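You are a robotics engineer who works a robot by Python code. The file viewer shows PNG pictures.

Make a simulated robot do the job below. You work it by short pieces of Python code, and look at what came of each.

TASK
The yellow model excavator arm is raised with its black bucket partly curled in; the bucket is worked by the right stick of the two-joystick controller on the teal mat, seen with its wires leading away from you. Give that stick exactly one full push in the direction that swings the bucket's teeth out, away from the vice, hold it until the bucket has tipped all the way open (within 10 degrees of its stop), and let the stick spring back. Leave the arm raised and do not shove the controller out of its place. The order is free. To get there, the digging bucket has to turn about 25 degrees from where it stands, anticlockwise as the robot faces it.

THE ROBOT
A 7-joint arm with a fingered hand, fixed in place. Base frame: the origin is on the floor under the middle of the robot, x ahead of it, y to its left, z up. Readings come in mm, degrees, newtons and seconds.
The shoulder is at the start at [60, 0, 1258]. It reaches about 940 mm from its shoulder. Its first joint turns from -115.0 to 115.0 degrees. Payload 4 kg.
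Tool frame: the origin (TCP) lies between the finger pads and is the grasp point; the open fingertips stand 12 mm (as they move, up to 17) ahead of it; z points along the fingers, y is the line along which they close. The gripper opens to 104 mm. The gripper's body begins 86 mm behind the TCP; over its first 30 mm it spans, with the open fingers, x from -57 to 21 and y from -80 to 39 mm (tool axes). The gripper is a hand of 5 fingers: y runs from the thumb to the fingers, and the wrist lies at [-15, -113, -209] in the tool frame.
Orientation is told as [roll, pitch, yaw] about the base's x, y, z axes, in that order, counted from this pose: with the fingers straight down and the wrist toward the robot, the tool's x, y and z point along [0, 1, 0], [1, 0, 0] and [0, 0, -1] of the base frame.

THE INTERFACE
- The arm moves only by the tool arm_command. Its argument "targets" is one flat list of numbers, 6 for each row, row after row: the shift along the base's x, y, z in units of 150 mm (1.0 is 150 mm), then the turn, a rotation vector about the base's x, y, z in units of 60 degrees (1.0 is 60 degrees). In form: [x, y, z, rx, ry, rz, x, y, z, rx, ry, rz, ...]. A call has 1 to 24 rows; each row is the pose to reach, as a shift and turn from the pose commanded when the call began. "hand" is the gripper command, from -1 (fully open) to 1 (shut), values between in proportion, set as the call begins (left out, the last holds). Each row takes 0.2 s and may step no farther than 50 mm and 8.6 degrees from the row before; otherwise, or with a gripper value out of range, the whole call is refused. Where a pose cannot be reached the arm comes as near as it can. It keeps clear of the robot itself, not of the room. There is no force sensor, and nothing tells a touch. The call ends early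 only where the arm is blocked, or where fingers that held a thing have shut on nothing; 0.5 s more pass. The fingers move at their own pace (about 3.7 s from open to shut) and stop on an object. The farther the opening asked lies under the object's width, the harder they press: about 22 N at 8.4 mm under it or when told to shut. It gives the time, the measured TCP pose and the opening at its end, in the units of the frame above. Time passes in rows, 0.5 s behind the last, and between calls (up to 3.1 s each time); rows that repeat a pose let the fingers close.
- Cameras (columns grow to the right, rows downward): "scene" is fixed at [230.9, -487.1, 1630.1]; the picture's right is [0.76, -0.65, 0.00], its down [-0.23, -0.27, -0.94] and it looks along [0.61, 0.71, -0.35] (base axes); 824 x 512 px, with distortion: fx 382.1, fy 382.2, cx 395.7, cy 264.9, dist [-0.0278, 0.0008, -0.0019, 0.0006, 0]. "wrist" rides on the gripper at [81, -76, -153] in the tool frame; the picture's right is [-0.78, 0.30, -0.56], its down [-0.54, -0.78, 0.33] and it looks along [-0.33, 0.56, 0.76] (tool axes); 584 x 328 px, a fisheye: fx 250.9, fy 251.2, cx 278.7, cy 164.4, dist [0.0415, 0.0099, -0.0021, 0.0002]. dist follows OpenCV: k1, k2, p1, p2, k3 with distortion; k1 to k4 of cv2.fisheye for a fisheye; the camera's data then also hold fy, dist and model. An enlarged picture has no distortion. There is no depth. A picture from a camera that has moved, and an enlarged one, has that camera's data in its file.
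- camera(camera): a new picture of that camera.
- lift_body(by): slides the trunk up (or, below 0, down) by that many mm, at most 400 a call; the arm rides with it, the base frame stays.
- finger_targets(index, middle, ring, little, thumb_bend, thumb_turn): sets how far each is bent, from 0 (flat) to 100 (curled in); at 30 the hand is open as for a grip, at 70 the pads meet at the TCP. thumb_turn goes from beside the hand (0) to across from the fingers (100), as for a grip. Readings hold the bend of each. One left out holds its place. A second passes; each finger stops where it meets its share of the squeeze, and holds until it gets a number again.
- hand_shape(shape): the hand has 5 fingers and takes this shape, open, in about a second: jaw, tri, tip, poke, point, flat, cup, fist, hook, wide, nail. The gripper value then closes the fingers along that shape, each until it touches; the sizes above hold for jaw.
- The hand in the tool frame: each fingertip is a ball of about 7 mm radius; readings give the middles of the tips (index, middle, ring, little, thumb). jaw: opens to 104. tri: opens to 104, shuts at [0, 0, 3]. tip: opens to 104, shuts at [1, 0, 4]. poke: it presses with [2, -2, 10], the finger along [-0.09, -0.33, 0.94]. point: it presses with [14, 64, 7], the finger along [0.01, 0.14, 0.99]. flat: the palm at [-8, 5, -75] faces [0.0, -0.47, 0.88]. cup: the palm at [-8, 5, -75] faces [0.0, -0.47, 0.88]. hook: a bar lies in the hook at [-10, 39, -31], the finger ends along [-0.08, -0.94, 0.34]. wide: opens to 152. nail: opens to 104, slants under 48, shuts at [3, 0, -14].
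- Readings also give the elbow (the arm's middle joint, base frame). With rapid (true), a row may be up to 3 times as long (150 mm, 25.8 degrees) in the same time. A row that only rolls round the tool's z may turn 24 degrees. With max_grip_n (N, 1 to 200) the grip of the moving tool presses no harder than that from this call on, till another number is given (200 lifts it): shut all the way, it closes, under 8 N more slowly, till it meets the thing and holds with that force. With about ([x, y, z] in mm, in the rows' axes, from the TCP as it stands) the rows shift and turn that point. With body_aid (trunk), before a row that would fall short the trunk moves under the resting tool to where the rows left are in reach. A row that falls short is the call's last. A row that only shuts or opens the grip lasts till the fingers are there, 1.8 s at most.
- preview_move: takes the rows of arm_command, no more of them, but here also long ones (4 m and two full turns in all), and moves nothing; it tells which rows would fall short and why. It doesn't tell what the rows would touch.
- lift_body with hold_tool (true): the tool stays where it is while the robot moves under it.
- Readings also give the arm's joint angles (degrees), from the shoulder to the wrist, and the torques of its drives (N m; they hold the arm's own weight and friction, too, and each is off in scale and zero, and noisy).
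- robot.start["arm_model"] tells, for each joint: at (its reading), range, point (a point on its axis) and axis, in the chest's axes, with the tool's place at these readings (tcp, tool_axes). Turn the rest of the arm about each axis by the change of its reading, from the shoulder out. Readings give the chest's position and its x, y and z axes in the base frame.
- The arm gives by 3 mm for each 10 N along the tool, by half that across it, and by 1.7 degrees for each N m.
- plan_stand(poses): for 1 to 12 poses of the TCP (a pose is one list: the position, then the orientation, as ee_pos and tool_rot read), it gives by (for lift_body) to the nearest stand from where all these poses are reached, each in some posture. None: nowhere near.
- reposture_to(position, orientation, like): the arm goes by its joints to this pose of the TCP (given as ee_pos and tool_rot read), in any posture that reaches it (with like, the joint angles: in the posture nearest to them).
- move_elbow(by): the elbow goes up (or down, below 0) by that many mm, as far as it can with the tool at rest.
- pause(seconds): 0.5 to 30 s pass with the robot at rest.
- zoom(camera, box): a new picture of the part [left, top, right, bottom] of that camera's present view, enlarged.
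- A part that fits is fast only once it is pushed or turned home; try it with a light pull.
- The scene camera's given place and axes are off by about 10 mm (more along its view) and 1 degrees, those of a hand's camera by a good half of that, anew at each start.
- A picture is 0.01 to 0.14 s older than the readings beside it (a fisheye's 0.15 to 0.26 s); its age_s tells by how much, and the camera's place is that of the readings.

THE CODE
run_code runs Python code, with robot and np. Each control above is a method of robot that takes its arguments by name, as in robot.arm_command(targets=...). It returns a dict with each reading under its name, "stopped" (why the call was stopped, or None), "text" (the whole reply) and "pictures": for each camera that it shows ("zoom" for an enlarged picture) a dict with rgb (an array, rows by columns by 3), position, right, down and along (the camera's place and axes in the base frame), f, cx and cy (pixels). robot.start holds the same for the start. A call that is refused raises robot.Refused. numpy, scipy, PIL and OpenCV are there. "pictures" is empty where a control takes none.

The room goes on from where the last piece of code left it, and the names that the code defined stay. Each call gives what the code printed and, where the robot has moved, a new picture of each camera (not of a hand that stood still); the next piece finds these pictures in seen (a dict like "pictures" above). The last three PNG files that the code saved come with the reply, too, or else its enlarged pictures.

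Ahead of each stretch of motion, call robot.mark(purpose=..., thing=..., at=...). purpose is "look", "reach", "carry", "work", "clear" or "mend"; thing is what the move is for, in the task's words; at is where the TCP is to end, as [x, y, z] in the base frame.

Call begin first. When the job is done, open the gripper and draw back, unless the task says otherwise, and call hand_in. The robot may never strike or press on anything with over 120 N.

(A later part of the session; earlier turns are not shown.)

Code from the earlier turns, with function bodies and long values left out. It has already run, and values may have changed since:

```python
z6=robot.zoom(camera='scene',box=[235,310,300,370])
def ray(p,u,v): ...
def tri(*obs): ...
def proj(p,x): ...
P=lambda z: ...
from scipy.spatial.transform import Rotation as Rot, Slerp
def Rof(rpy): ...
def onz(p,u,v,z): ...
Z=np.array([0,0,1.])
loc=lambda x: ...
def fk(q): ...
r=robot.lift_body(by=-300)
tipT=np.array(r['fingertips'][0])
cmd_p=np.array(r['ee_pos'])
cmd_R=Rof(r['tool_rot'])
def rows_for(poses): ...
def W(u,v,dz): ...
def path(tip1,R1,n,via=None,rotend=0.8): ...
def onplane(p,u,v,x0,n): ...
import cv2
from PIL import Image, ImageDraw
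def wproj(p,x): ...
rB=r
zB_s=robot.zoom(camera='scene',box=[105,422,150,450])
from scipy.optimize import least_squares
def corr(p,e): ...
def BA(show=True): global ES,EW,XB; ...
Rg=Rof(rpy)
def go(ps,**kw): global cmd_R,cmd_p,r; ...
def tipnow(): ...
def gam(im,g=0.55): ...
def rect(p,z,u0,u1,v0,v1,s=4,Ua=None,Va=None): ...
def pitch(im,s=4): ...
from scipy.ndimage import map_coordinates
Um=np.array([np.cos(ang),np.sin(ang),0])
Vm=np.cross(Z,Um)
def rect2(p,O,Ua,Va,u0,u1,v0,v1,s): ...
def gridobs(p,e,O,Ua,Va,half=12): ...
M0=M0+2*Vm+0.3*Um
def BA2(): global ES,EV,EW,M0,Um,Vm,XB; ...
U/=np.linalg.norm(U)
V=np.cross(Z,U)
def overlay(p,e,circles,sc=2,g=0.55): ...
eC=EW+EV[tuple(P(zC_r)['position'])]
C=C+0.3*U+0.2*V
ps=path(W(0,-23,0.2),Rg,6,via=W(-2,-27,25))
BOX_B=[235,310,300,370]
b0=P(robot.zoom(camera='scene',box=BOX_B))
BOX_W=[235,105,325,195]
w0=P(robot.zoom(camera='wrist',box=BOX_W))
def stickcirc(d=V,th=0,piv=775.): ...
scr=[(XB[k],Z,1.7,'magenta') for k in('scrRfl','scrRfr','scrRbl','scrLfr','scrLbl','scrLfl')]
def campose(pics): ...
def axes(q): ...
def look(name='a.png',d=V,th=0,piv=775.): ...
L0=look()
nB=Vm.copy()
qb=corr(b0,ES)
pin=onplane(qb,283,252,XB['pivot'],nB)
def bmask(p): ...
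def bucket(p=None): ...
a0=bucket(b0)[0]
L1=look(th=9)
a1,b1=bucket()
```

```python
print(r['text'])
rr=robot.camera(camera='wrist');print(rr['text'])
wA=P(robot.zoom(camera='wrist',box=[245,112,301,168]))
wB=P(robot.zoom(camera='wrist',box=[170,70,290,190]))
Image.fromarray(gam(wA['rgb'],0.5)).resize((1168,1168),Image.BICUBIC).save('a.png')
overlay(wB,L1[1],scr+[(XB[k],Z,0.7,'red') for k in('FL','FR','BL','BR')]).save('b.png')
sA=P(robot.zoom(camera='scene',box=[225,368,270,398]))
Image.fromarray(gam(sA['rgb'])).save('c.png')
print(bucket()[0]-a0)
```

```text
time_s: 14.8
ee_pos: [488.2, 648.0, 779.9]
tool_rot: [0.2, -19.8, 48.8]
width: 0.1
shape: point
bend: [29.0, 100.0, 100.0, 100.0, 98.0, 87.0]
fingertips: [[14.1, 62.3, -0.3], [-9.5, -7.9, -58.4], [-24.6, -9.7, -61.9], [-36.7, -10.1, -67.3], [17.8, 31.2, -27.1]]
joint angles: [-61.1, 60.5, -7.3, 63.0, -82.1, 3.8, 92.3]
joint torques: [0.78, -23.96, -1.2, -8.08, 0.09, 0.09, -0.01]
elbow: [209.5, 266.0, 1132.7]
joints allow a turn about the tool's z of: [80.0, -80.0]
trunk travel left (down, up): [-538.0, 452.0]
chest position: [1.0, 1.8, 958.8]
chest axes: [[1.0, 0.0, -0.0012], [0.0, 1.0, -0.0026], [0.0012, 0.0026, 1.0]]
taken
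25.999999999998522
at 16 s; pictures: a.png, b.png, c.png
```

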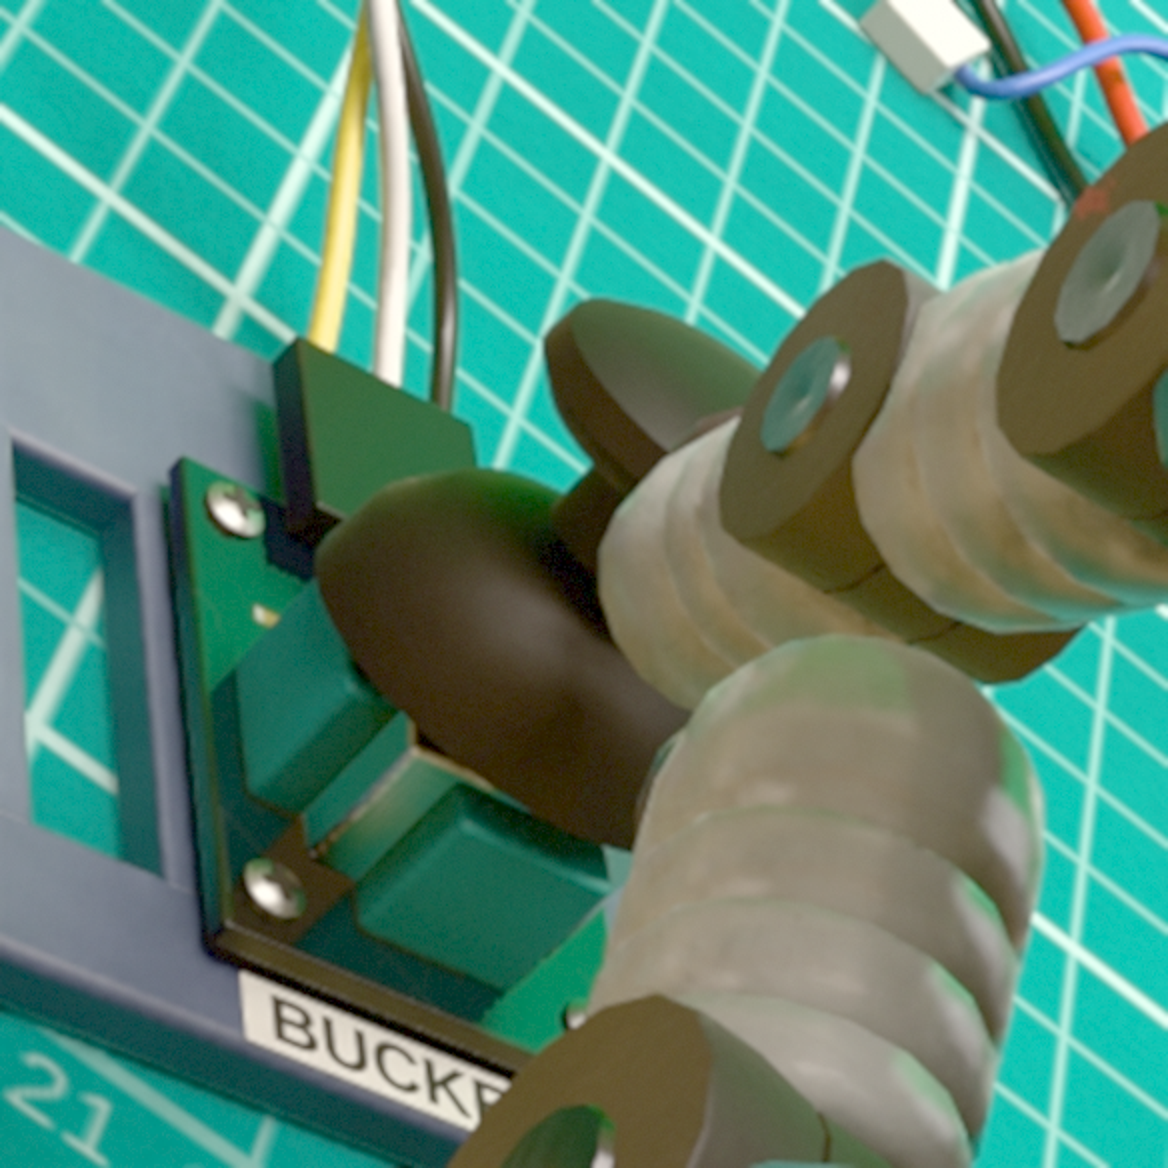

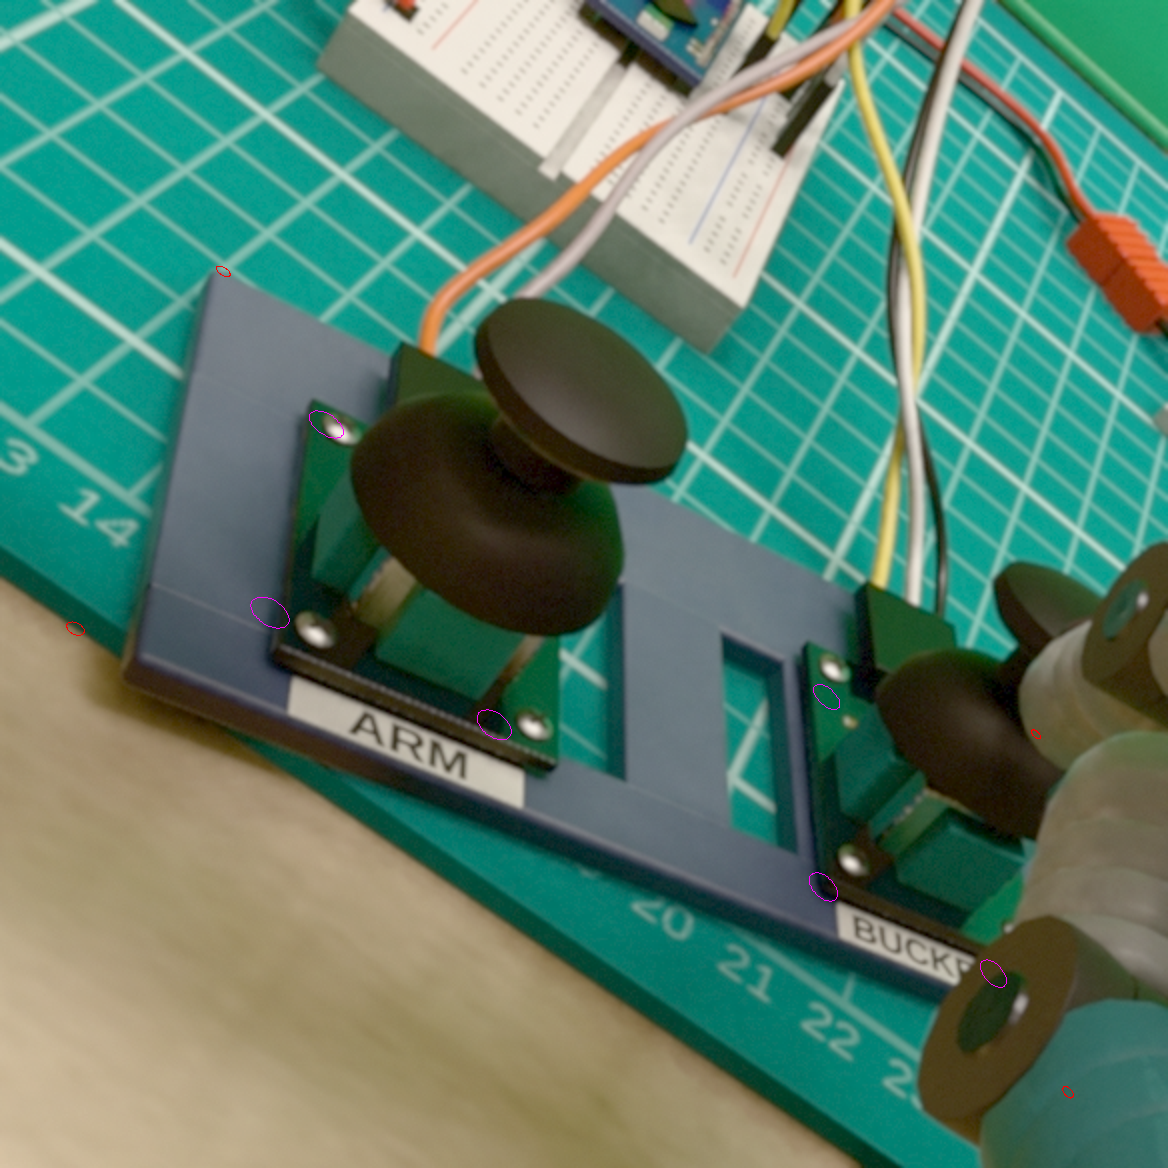

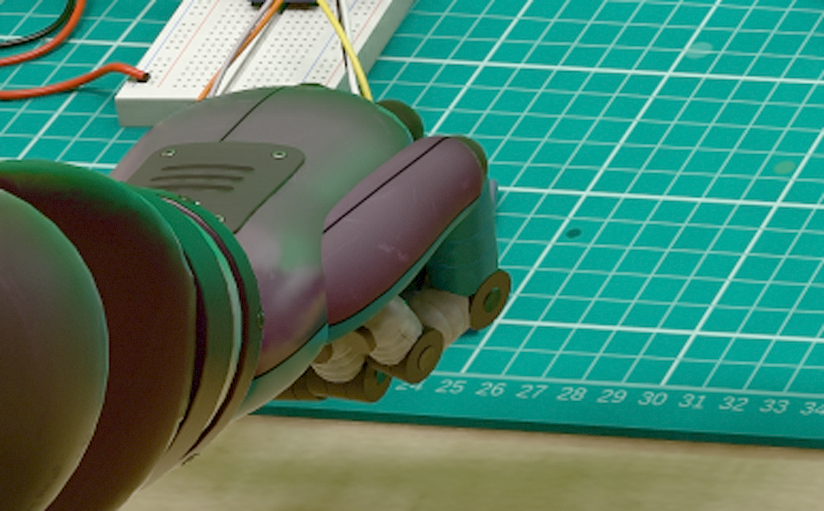

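```python
eL=L1[1];qB=corr(wB,eL);qA=corr(wA,eL)
ref={'scrRfl':[-11.3,-12.6],'scrRbl':[-11.0,16.3],'scrLfr':[-46.9,-12.6],'scrLfl':[-67.8,-12.6],'scrLbl':[-68.3,16.4]}
now={'scrRfl':(853,860),'scrRbl':(833,668),'scrLfr':(534,724),'scrLfl':(315,629),'scrLbl':(338,428)}
def plate(q,now,sc=2):
    A=np.array([ref[k] for k in now]);B=np.array([loc(onz(q,(now[k][0]+.5)/sc-.5,(now[k][1]+.5)/sc-.5,768.7))[:2] for k in now])
    f=lambda x:(A@np.array([[np.cos(x[2]),np.sin(x[2])],[-np.sin(x[2]),np.cos(x[2])]])+x[:2]-B).ravel()
    s=least_squares(f,np.zeros(3));x=s.x;Rm=np.array([[np.cos(x[2]),np.sin(x[2])],[-np.sin(x[2]),np.cos(x[2])]])
    print('stick base shift',x[:2],'turn',np.degrees(x[2]).round(1),'centre shift',np.array([-28.5,9])@Rm+x[:2]-[-28.5,9],'res',s.fun.round(2).tolist());return x
px=plate(qB,now)
def circres(q,ptsl,c,n,rad):
    a=np.cross(n,[1,.1,0]);a/=np.linalg.norm(a);b=np.cross(n,a);t=np.linspace(0,2*np.pi,3000)[:,None]
    d=c+rad*(np.cos(t)*a+np.sin(t)*b)-q['position'];zz=d@q['along']
    uv=(np.c_[q['cx']+q['f']*(d@q['right'])/zz,q['cy']+q['f']*(d@q['down'])/zz]+.5)*2-.5
    return [cv2.pointPolygonTest(uv.astype('f4'),(float(u),float(v)),True) for u,v in ptsl]
q0=corr(L0[0],L0[1])
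dome0=[(255,385),(262,425),(280,465),(310,510),(360,558),(410,588),(470,603)]
bot0=[(426,255),(432,290),(455,335),(495,385),(540,415)]
top0=[(447,235),(455,275),(490,335),(550,390),(475,204),(652,360)]
def f0(x):
    O=np.array([C[0],C[1],0])+x[0]*U
    return circres(q0,dome0,O+x[1]*Z,Z,x[2])+circres(q0,bot0,O+x[3]*Z,Z,x[5])+circres(q0,top0,O+x[4]*Z,Z,x[5])
s0=least_squares(f0,[0,779,12.6,794.2,796.3,9.55],diff_step=None,jac=lambda x:np.array([(np.array(f0(x+0.02*e))-np.array(f0(x-0.02*e)))/0.04 for e in np.eye(6)]).T);g0=s0.x;print(g0,s0.fun.round(1))
def fitstick(q,px,dome,bot,top,piv=None):
    c,s=np.cos(px[2]),np.sin(px[2]);U2=c*U+s*V;V2=np.cross(Z,U2)
    def geo(x):
        pv=x[2] if piv is None else piv
        O=np.array([C[0],C[1],pv])+(g0[0]+px[0])*U+px[1]*V
        n=Z+np.tan(np.radians(x[0]))*U2+np.tan(np.radians(x[1]))*V2;n/=np.linalg.norm(n)
        return [(O+n*(g0[1]-pv),n,g0[2],'cyan'),(O+n*(g0[3]-pv),n,g0[5],'yellow'),(O+n*(g0[4]-pv),n,g0[5],'red')]
    f=lambda x:np.concatenate([circres(q,pl,*g[:3]) for pl,g in zip((dome,bot,top),geo(x))])
    s=least_squares(f,[0,20,778],jac=lambda x:np.array([(f(x+0.03*e)-f(x-0.03*e))/0.06 for e in np.eye(3)]).T)
    print('tilt right, forward, pivot',s.x,'rms',np.sqrt(np.mean(s.fun**2)));return geo(s.x)
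d1=[(318,565),(326,612),(360,670),(410,725),(480,780),(560,825),(630,848)];bo1=[(546,345),(552,378),(570,420),(595,460),(628,492)];to1=[(570,322),(580,362),(610,410),(660,455)]
g=fitstick(qA,px,d1,bo1,to1)
for pv in (773,775,777,779): fitstick(qA,px,d1,bo1,to1,pv)
overlay(wA,eL,g).save('a.png')
```

```text
stick base shift [2.9 7.4] turn 5.3 centre shift [2.1 4.7] res [-0.16, -0.12, 0.06, 0.06, 0.01, 0.02, 0.25, -0.08, -0.16, 0.12]
[  0.1 777.6  12.7 793.9 796.2   9.7] [-2.1  0.   0.5 -0.9 -0.9  0.5  2.8  0.9  1.9  0.8 -2.8 -0.2  2.1  1.8
 -1.4 -2.9 -1.8 -0.2]
tilt right, forward, pivot [ -1.    6.9 767.2] rms 2.27786873206327
tilt right, forward, pivot [ -1.2   8.4 778. ] rms 2.534835760936745
tilt right, forward, pivot [ -1.3   9.1 778. ] rms 2.7850571808812337
tilt right, forward, pivot [ -1.4   9.9 778. ] rms 3.162879498615577
tilt right, forward, pivot [ -1.6  10.8 778. ] rms 3.732551383829352
at 16 s; pictures: a.png
```

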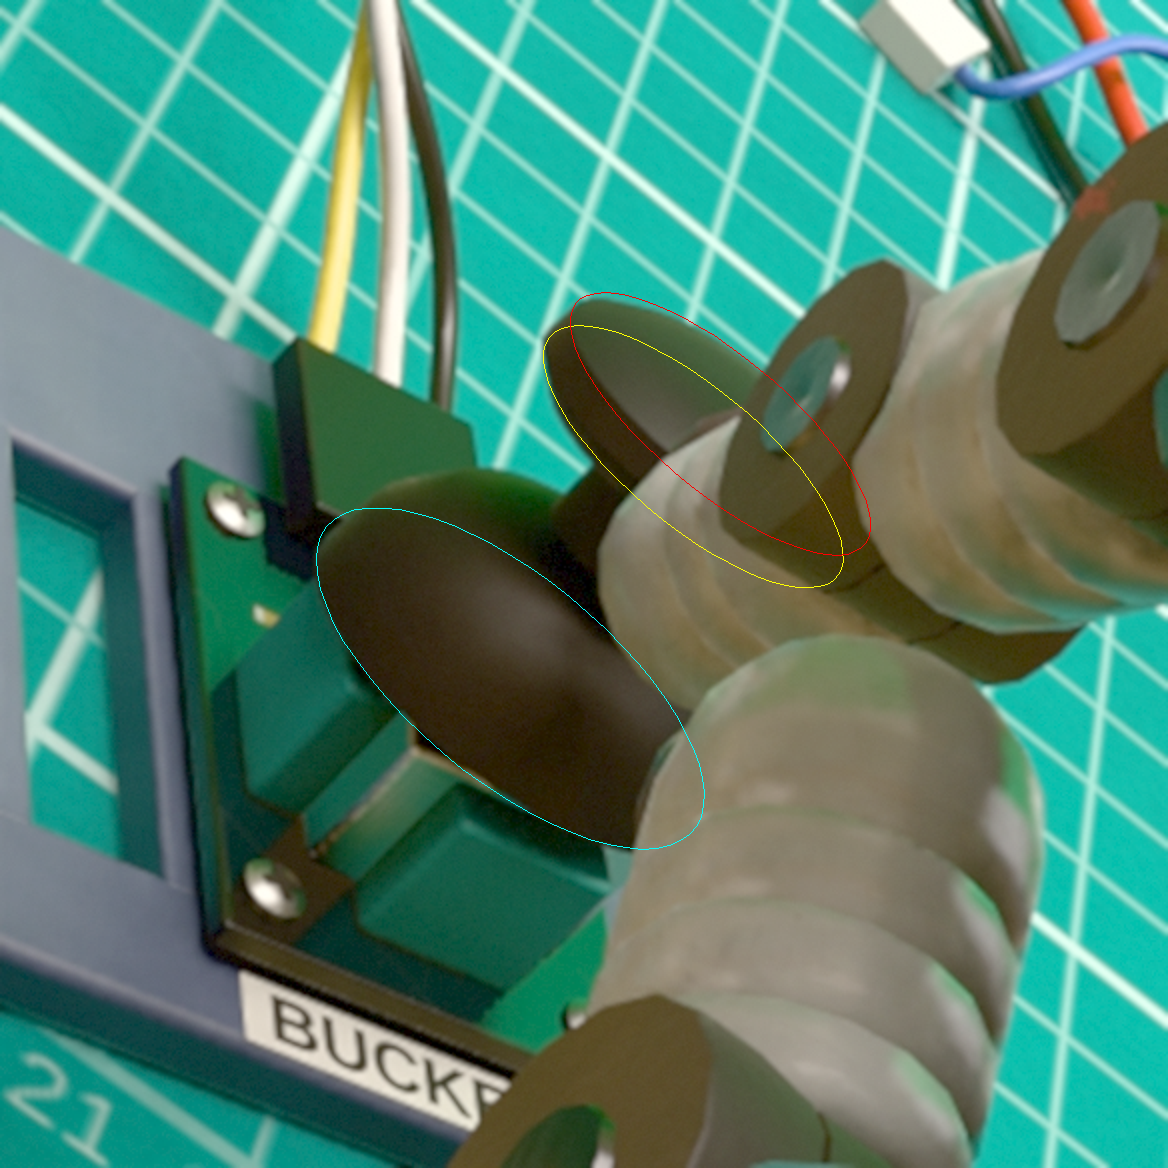

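```python
print({k:v for k,v in rr.items() if k!='pictures'})
L2=look('x.png')
print(L1[0]['position'],L2[0]['position'],L1[0]['age_s'],L2[0]['age_s'],b1['age_s'])
print(corr(L1[0],L1[1])['position'],corr(L2[0],L2[1])['position'])
a,b,c=[gam(L[0]['rgb'],0.5)[60:420,60:500] for L in (L0,L1,L2)]
d=np.clip(128+3*(b.astype(int)-c),0,255).astype('u1')
Image.fromarray(np.vstack([np.hstack([a,b]),np.hstack([d,c])])).resize((1760,1440),Image.BICUBIC).save('a.png')
import os;os.remove('x.png')
```

```text
{'stopped': None, 'text': 'taken', 'taken': ''}
view err [0.29, 1.36, -0.2, -0.04, -0.03, -0.08] tip by view [  0.   -6.9 800.7] by reading [ -0.6  -5.7 801.3]
screws {'scrRfl': [-6.9, -14.5], 'scrRbl': [-9.6, 22.9], 'scrLfr': [-46.4, -12.1], 'scrLfl': [-67.7, -12.0], 'scrLbl': [-66.2, 17.7]}
[345.2 609.1 897.1] [345.2 609.  897.2] 0.241 0.24 0.037
[351.7 609.1 895.5] [351.9 609.4 895.9]
at 16 s; pictures: a.png
```

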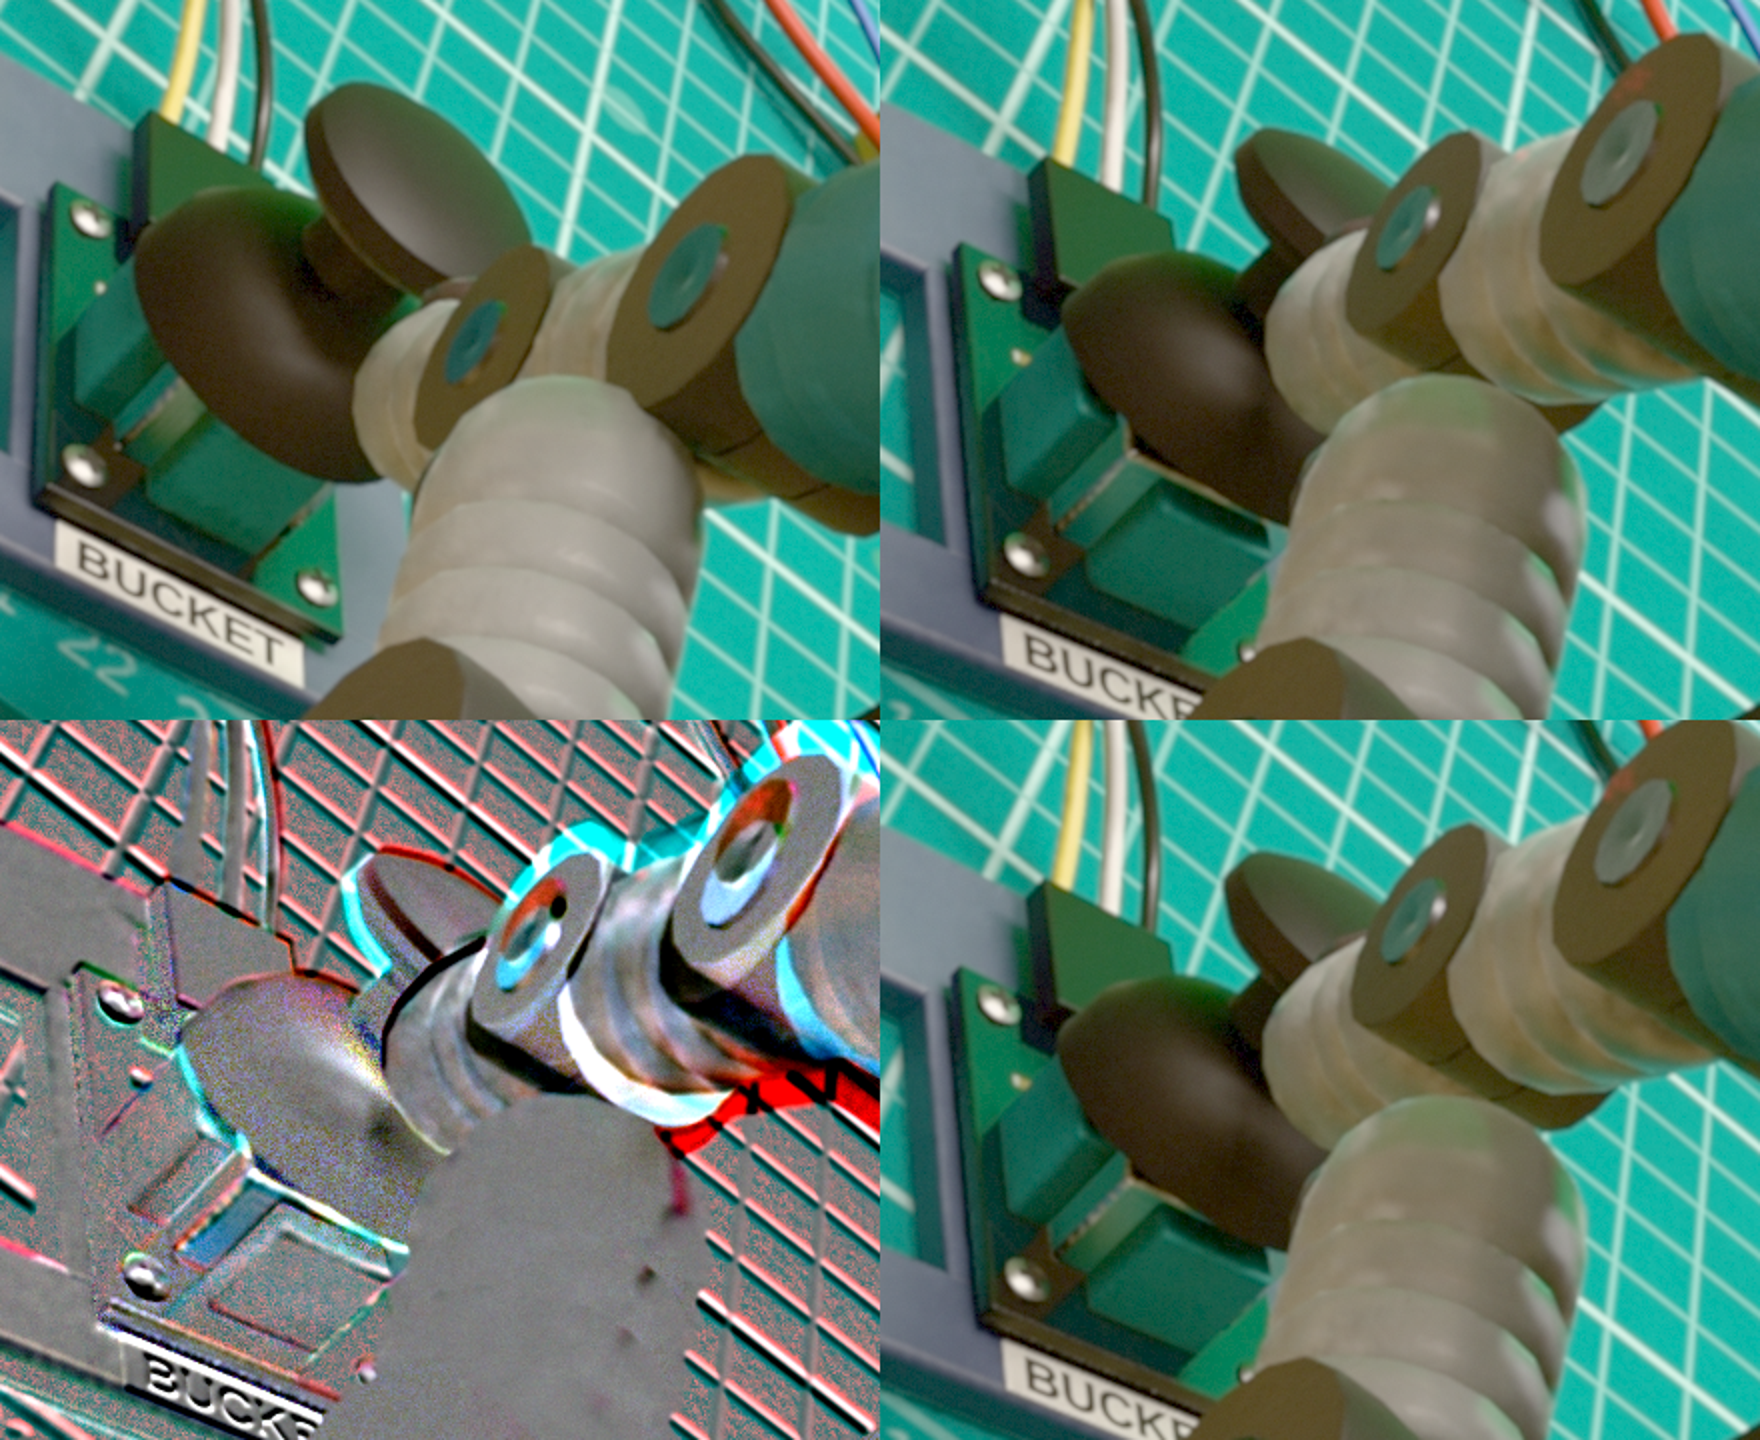

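```python
eL=L2[1];qB=corr(wB,eL);qA=corr(wA,eL)
px=plate(qB,now)
fitstick(qA,px,d1,bo1,to1);fitstick(qA,px,d1,bo1,to1,774)
# finger joints in the tool frame
def totool(rd,x): return Rof(rd['tool_rot']).T@(x-np.array(rd['ee_pos']))
def ontoolx(q,rd,u,v,xt):
    R=Rof(rd['tool_rot']);return totool(rd,onplane(q,u,v,np.array(rd['ee_pos'])+R[:,0]*xt,R[:,0]))
qs=corr(P(zB_s),ES)
for nm,uv,xt in (('PIP',(354,235),2),('DIP',(447,320),4),('tip',(502,335),12.6),('nail end',(563,341),8.5),('nail root',(537,302),8.5)):
    print('scene',nm,ontoolx(qs,rB,*uv,xt))
qw=corr(L2[0],EW)
for nm,uv,xt in (('PIP0',(808,397),20.5),('DIP0',(593,462),20.5),('tip0',(578,523),12.6),('nail0',(545,412),16.6),('PIP2',(873,248),21.5),('DIP2',(652,320),21.8),('tip2',(610,440),14.1),('nail2',(573,350),18.1)):
    print('wrist',nm,ontoolx(qw,r,uv[0]/2,uv[1]/2,xt))
q=np.array(r['joint angles'])
def tipfk(q):
    p,R,_=fk(q);return p+R@tipT,R
def easy(q,dp):
    # turn of the tool that goes with a tip shift made by joints 1, 2 and 4 alone
    p0,R0_=tipfk(q);E=np.eye(7)[[0,1,3]]
    s=least_squares(lambda x:tipfk(q+x@E)[0]-p0-dp,np.zeros(3));return tipfk(q+s.x@E)[1]@R0_.T,s.x
for dp in (2*V,-2*Z,2*V-2*Z):
    dR,dq=easy(q,dp);print(np.degrees(Rot.from_matrix(dR).as_rotvec()).round(2).tolist(),dq.round(2).tolist())
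wN=P(robot.zoom(camera='wrist',box=[262,115,298,151]))
Image.fromarray(gam(wN['rgb'],0.45)).resize((1168,1168),Image.BICUBIC).save('a.png')
```

```text
stick base shift [3.  8.2] turn 5.2 centre shift [2.3 5.6] res [-0.23, -0.1, -0.0, 0.02, 0.02, 0.05, 0.3, -0.05, -0.09, 0.09]
tilt right, forward, pivot [ -0.8   7.1 768. ] rms 2.299527682253097
tilt right, forward, pivot [ -1.    8.8 778. ] rms 2.600593768498401
scene PIP [  2.   43.7 -35.7]
scene DIP [  4.   51.5 -11.3]
scene tip [12.6 57.3  2.4]
scene nail end [ 8.5 64.9  5.4]
scene nail root [ 8.5 63.2 -4.1]
wrist PIP0 [ 20.5  42.3 -34.7]
wrist DIP0 [ 20.5  51.1 -10.1]
wrist tip0 [12.6 61.3  7.3]
wrist nail0 [16.6 70.5 10.6]
wrist PIP2 [ 21.5  50.8 -38.1]
wrist DIP2 [ 21.8  60.1 -13.7]
wrist tip2 [14.1 65.9  3.8]
wrist nail2 [18.1 72.7  6.3]
[0.14, -0.11, 0.03] [0.02, 0.31, -0.5]
[-0.09, 0.05, 0.01] [0.0, 0.2, -0.09]
[0.05, -0.07, 0.04] [0.03, 0.51, -0.59]
at 16 s; pictures: a.png
```

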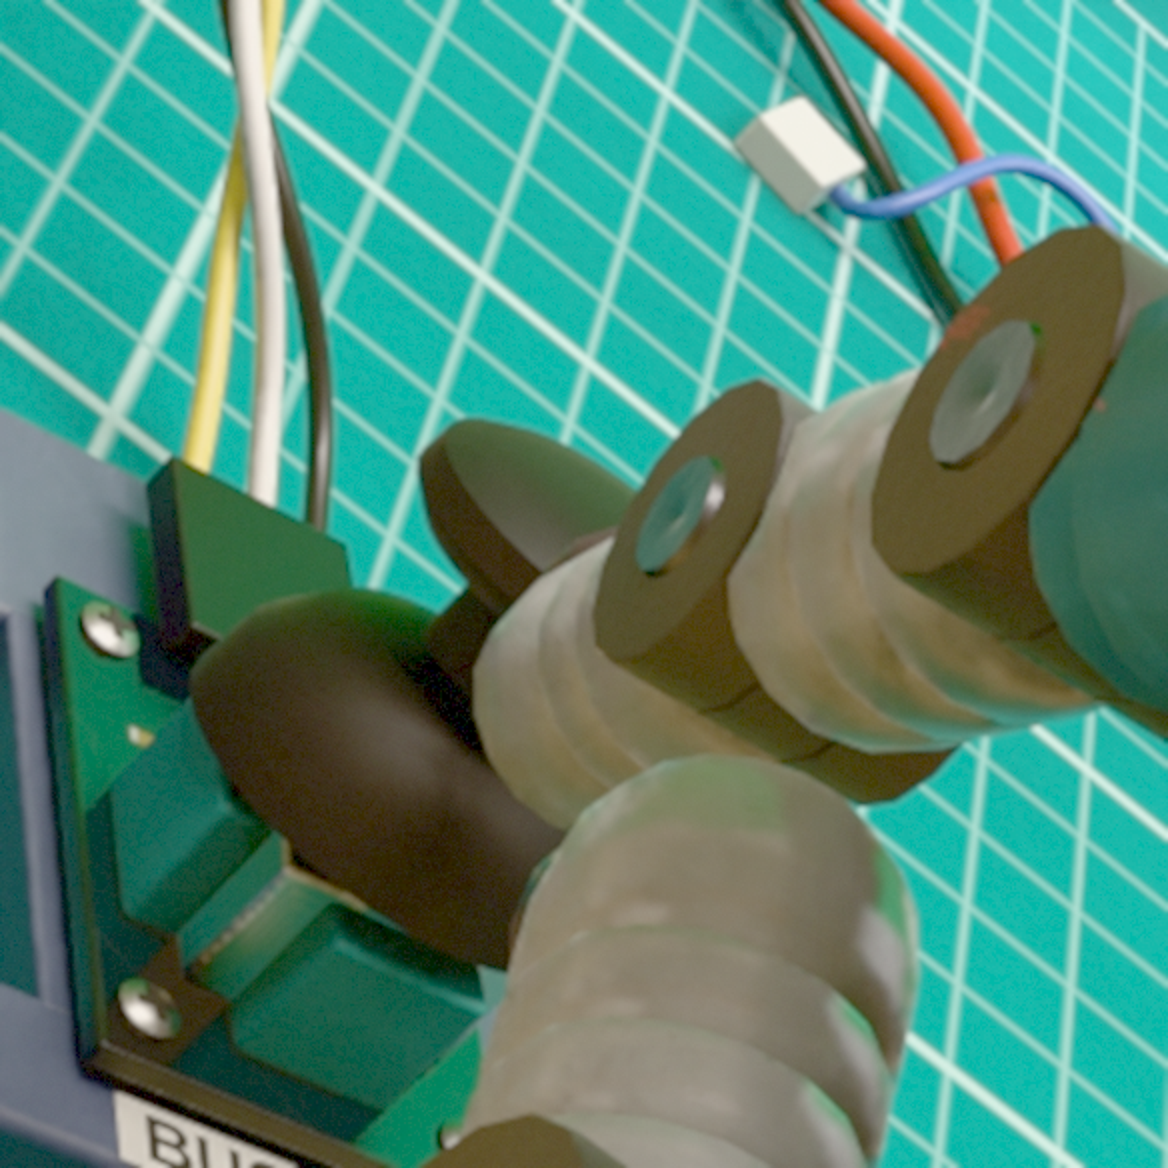

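```python
def projN(q,Xs):
    d=Xs-q['position'];zz=d@q['along'];return np.stack([q['cx']+q['f']*(d@q['right'])/zz,q['cy']+q['f']*(d@q['down'])/zz],-1)
REF=np.array(list(ref.values()))
def findplate(wp,e,px0):
    q=corr(wp,e);g=wp['rgb'][...,0].astype('f4');g=np.minimum(g,110);h=cv2.GaussianBlur(g,(0,0),4)-cv2.GaussianBlur(g,(0,0),9)
    def pos(x):
        c,s=np.cos(x[2]),np.sin(x[2]);a=REF@np.array([[c,s],[-s,c]])+x[:2]
        return projN(q,np.array([C[0],C[1],768.7])+a[:,:1]*U+a[:,1:]*V)
    def sc(x):
        uv=pos(x);return -np.clip(map_coordinates(h,[uv[:,1],uv[:,0]],order=1),-5,40).sum()
    cand=[px0+[a,b,np.radians(c)] for a in np.arange(-4,6.1,.7) for b in np.arange(-10,12.1,.7) for c in np.arange(-7,9.1,.7)]
    x=min(cand,key=sc);out={};yy,xx=np.mgrid[:584,:584]
    for k,c in zip(ref,pos(x)):
        for it in range(3):
            w_=np.clip(wp['rgb'][...,0].astype(float)-60,0,30)*(np.hypot(xx-c[0],yy-c[1])<12)
            if w_.sum()>0: c=np.array([(w_*xx).sum(),(w_*yy).sum()])/w_.sum()
        out[k]=c
    return plate(q,out,1)
def stickgeo(px,a,b,pv=774.):
    c,s=np.cos(px[2]),np.sin(px[2]);U2=c*U+s*V;V2=np.cross(Z,U2)
    O=np.array([C[0],C[1],pv])+(g0[0]+px[0])*U+px[1]*V
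    n=Z+np.tan(np.radians(a))*U2+np.tan(np.radians(b))*V2;n/=np.linalg.norm(n)
    return [(O+n*(g0[1]-pv),n,g0[2],'cyan'),(O+n*(g0[3]-pv),n,g0[5],'yellow'),(O+n*(g0[4]-pv),n,g0[5],'red')]
def findtilt(wz,e,px):
    q=corr(wz,e);g=cv2.GaussianBlur(wz['rgb'].astype('f4'),(0,0),1);h=np.clip(g[...,2],8,30)
    best=[]
    for a in np.arange(-8,8.1,1):
        for b in np.arange(-2,36,.5):
            G=stickgeo(px,a,b);s=0
            for (c,n,rad,_),t in ((G[0],np.linspace(-5,75,25)),(G[1],np.linspace(0,25,6)),(G[2],np.linspace(-25,0,6))):
                w_=q['position']-c;f=w_-n*(w_@n);f/=np.linalg.norm(f);l=np.cross(f,n);t=np.radians(t)[:,None]
                uv=projN(q,c+rad*(np.cos(t)*l+np.sin(t)*f));tg=projN(q,c+rad*(np.cos(t+.01)*l+np.sin(t+.01)*f))-uv
                nn=np.c_[-tg[:,1],tg[:,0]];nn/=np.linalg.norm(nn,axis=1)[:,None]
                o,i=uv+2*nn,uv-2*nn
                s+=(map_coordinates(h,[o[:,1],o[:,0]],order=1)-map_coordinates(h,[i[:,1],i[:,0]],order=1)).sum()
            best.append((s,a,b))
    return [round(float(v),1) for v in max(best)]
print(findplate(wB,L2[1],px))
print(findtilt(L0[0],L0[1],np.zeros(3)),findtilt(L2[0],L2[1],px),findtilt(L1[0],L1[1],px-[0.1,0.6,0.006]))
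def measure():
    global px
    wz=P(robot.zoom(camera='wrist',box=BOX_W));wm=P(robot.zoom(camera='wrist',box=[110,10,330,210]));wp=P(robot.zoom(camera='wrist',box=[170,70,290,190]));wa=P(robot.zoom(camera='wrist',box=[245,112,301,168]))
    e=campose([wm,wp,wz]);q=corr(wz,e);q0=corr(wz,EW)
    tv=q['position']+axes(q)@axes(q0).T@(tipnow()-q0['position'])
    px=findplate(wp,e,px);t=findtilt(wz,e,px);print('tip by view',loc(tv),'tilt',t)
    return dict(wz=wz,wp=wp,wa=wa,e=e,tv=tv,px=px.copy(),tilt=t)
m0=measure()
```

```text
stick base shift [2.9 7.6] turn 5.2 centre shift [2.2 4.9] res [0.03, -0.05, 0.09, -0.11, 0.07, 0.08, 0.19, 0.08, -0.37, 0.01]
[2.9 7.6 0.1]
[349.3, -1.0, -1.0] [293.2, -1.0, 7.5] [272.9, 1.0, 9.5]
stick base shift [2.9 7.6] turn 5.2 centre shift [2.2 4.9] res [0.02, -0.05, 0.09, -0.11, 0.05, 0.08, 0.21, 0.08, -0.37, 0.01]
tip by view [  0.   -6.9 800.7] tilt [300.1, 0.0, 10.5]
at 16 s; pictures: 082_zoom.png, 083_zoom.png, 084_zoom.png
```

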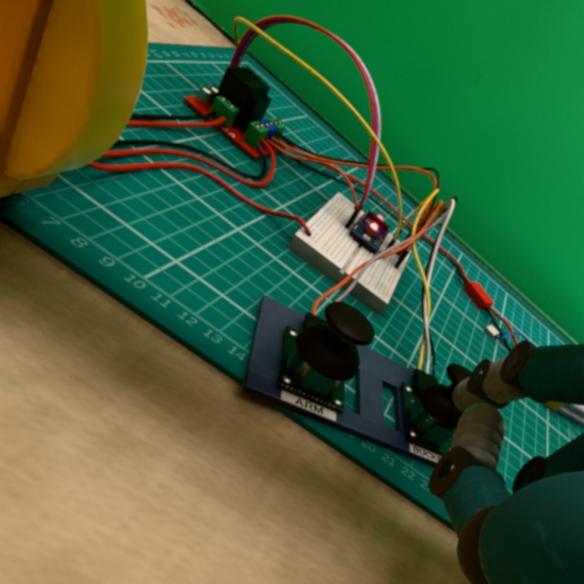

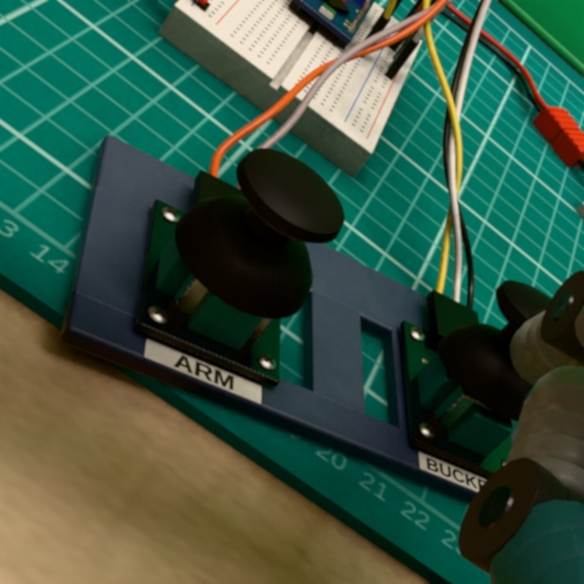

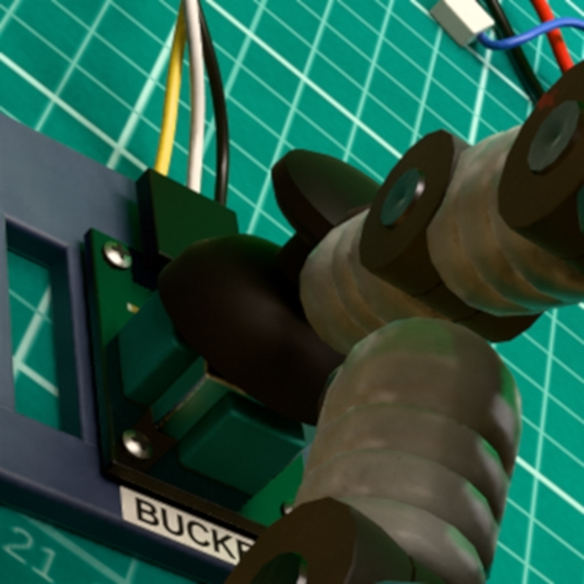

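```python
def stroke(steps):
    tip0=cmd_p+cmd_R@tipT;q=np.array(r['joint angles']);ps=[]
    for dv,dz in steps:
        dp=dv*V+dz*Z;R=easy(q,dp)[0]@cmd_R;ps.append((tip0+dp-R@tipT,R))
    return ps
robot.mark(purpose='work',thing='right stick of the two-joystick controller',at=[float(v) for v in cmd_p+6*V-2.3*Z])
MS=[m0];full=False
for i,st in enumerate([[(0.5,-0.8),(2.3,-1.4),(4.2,-1.8)],[(2,-0.5)],[(2,-0.5)],[(1.8,-0.5)]]):
    go(stroke(st));print(r['joint angles'],r['bend'])
    m=measure();MS.append(m)
    slid=m['px'][1]-MS[-2]['px'][1]
    if slid>0.9:
        full=m['tilt'][2]>=19;break
    if m['tilt'][2]<MS[-2]['tilt'][2]+1.5: break
print('full',full,'bucket',bucket()[0]-a0)
if full:
    ps=stroke([(-3,-0.6),(-7,-1.4),(-13,-1.6),(-19,0)])
    robot.mark(purpose='clear',thing='right stick of the two-joystick controller',at=[float(v) for v in ps[-1][0]])
    go(ps);MS.append(measure())
ims=[np.array(overlay(m['wa'],m['e'],stickgeo(m['px'],*m['tilt'][1:]),sc=1,g=0.5)) for m in MS]
while len(ims)%3: ims.append(np.zeros_like(ims[0]))
Image.fromarray(np.vstack([np.hstack(ims[i:i+3]) for i in range(0,len(ims),3)])).save('a.png')
```

```text
t 17.6 stopped None ee [491.0, 652.2, 778.2] [0.0, -20.3, 48.8] err [-0.2 -0.8 -1.1] tip [ -0.1  -2.3 798.9] [13.6, 60.6, 0.3]
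[-62.0, 61.5, -9.0, 61.9, -82.5, 3.0, 93.9] [30.0, 100.0, 100.0, 100.0, 98.0, 87.0]
stick base shift [ 4.9 10.8] turn 7.5 centre shift [3.9 7. ] res [-0.02, -0.04, 0.1, -0.12, 0.05, 0.1, 0.22, 0.08, -0.35, -0.03]
tip by view [  0.2  -3.5 798.5] tilt [274.7, -2.0, 8.5]
full False bucket 25.999999999998522
at 18 s; pictures: scene, wrist, a.png
```

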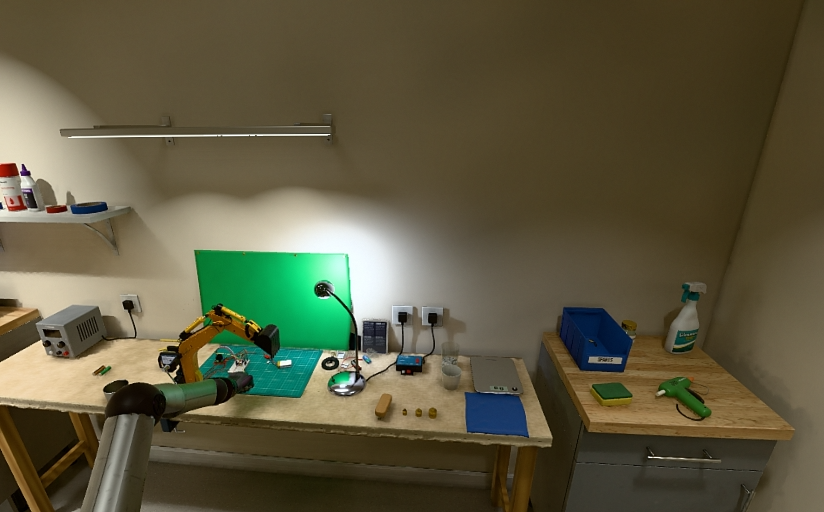

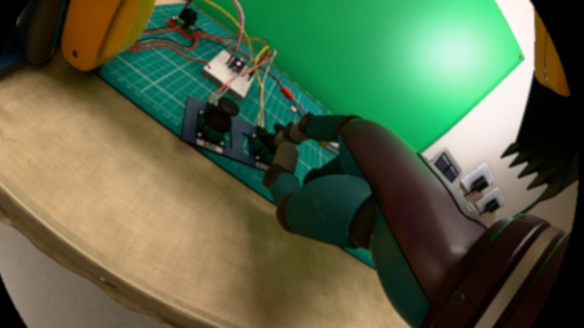

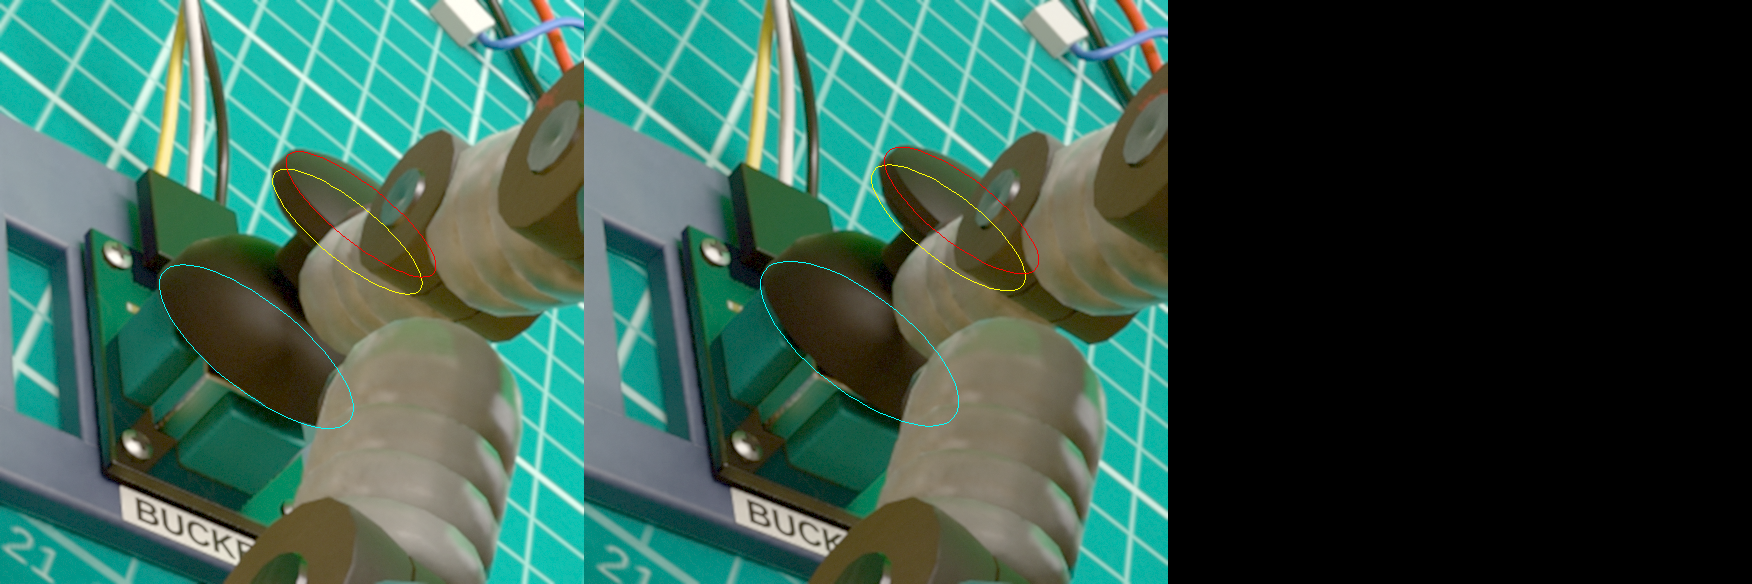

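```python
print(r['text'])
m2=measure()
data=[([-89.0,24.4,10.2,94.3,-42.8,73.6,115.6],[0.78,-14.93,0.25,-6.57,-0.85,0.39,0.0]),
([-89.0,24.4,10.2,94.3,-42.8,73.6,115.6],[0.29,-14.44,0.39,-6.59,-0.76,0.46,-0.06]),
([-89.0,24.3,10.2,94.2,-42.7,73.7,115.4],[0.67,-13.91,0.26,-6.46,-0.77,0.34,0.02]),
([-56.7,52.5,4.3,67.6,-74.7,10.9,77.4],[0.99,-22.98,0.93,-7.34,-0.15,-0.14,-0.02]),
([-72.4,61.4,-28.0,67.6,-69.6,-6.4,94.9],[0.33,-22.27,-3.83,-6.81,0.18,0.06,-0.07]),
([-61.1,60.5,-7.3,63.0,-82.1,3.8,92.3],[0.78,-23.96,-1.2,-8.08,0.09,0.09,-0.01]),
(r['joint angles'],r['joint torques'])]
def J(f,q): return np.array([(f(q+0.01*e)-f(q-0.01*e))/np.radians(0.02)/1000 for e in np.eye(7)])
for q,t in data:
    q=np.array(q);Jt=J(lambda q:tipfk(q)[0],q)
    Je=J(lambda q:fk(q)[2][3],q)[:,2];Jw=J(lambda q:fk(q)[2][5],q)[:,2];Jh=Jt[:,2]-Jw
    print('tau2,4',t[1],t[3],'| j2 lev',np.round([Je[1],Jw[1],Jh[1]],3).tolist(),'| j4 lev',np.round([Jw[3],Jh[3]],3).tolist(),'ratio',round((t[3]-4*Jh[3])/Jw[3],2),'| fwd',(Jt@V)[[1,3]].round(3).tolist(),'up',Jt[[1,3],2].round(3).tolist())
wN=P(robot.zoom(camera='wrist',box=[245,115,291,161]))
Image.fromarray(gam(wN['rgb'],0.45)).resize((1168,1168),Image.BICUBIC).save('a.png')
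Image.fromarray(gam(m2['wp']['rgb'],0.5)).resize((1168,1168),Image.BICUBIC).save('b.png')
```

```text
time_s: 17.6
ee_pos: [491.0, 652.2, 778.2]
tool_rot: [0.0, -20.3, 48.8]
width: 96.2
shape: point
bend: [30.0, 100.0, 100.0, 100.0, 98.0, 87.0]
fingertips: [[13.6, 60.6, 0.3], [-9.5, -7.9, -58.4], [-24.6, -9.7, -61.9], [-36.7, -10.1, -67.3], [17.8, 31.2, -27.1]]
joint angles: [-62.0, 61.5, -9.0, 61.9, -82.5, 3.0, 93.9]
joint torques: [0.0, -23.18, -1.05, -6.94, -0.13, -0.07, 0.07]
elbow: [202.7, 272.1, 1124.5]
joints allow a turn about the tool's z of: [70.0, -80.0]
trunk travel left (down, up): [-538.0, 452.0]
chest position: [0.9, 1.8, 958.8]
chest axes: [[1.0, 0.0, -0.0011], [0.0, 1.0, -0.0027], [0.0011, 0.0027, 1.0]]
stick base shift [ 4.1 11.2] turn 7.6 centre shift [3.2 7.3] res [0.02, -0.06, 0.08, -0.13, 0.09, 0.09, 0.21, 0.09, -0.4, 0.01]
tip by view [ -0.5  -2.8 798.3] tilt [304.1, 0.0, 8.5]
tau2,4 -14.93 -6.57 | j2 lev [-0.144, -0.446, -0.031] | j4 lev [-0.307, -0.003] ratio 21.32 | fwd [-0.051, -0.301] up [-0.477, -0.311]
tau2,4 -14.44 -6.59 | j2 lev [-0.144, -0.446, -0.031] | j4 lev [-0.307, -0.003] ratio 21.39 | fwd [-0.051, -0.301] up [-0.477, -0.311]
tau2,4 -13.91 -6.46 | j2 lev [-0.143, -0.446, -0.031] | j4 lev [-0.308, -0.003] ratio 20.92 | fwd [-0.05, -0.3] up [-0.478, -0.311]
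tau2,4 -22.98 -7.34 | j2 lev [-0.277, -0.58, -0.236] | j4 lev [-0.303, -0.235] ratio 21.14 | fwd [-0.101, -0.314] up [-0.815, -0.537]
tau2,4 -22.27 -6.81 | j2 lev [-0.307, -0.561, -0.226] | j4 lev [-0.259, -0.214] ratio 23.0 | fwd [-0.156, -0.344] up [-0.787, -0.473]
tau2,4 -23.96 -8.08 | j2 lev [-0.304, -0.595, -0.234] | j4 lev [-0.291, -0.234] ratio 24.54 | fwd [-0.158, -0.335] up [-0.83, -0.525]
tau2,4 -23.18 -6.94 | j2 lev [-0.307, -0.598, -0.235] | j4 lev [-0.291, -0.234] ratio 20.65 | fwd [-0.16, -0.332] up [-0.833, -0.525]
at 18 s; pictures: a.png, b.png
```

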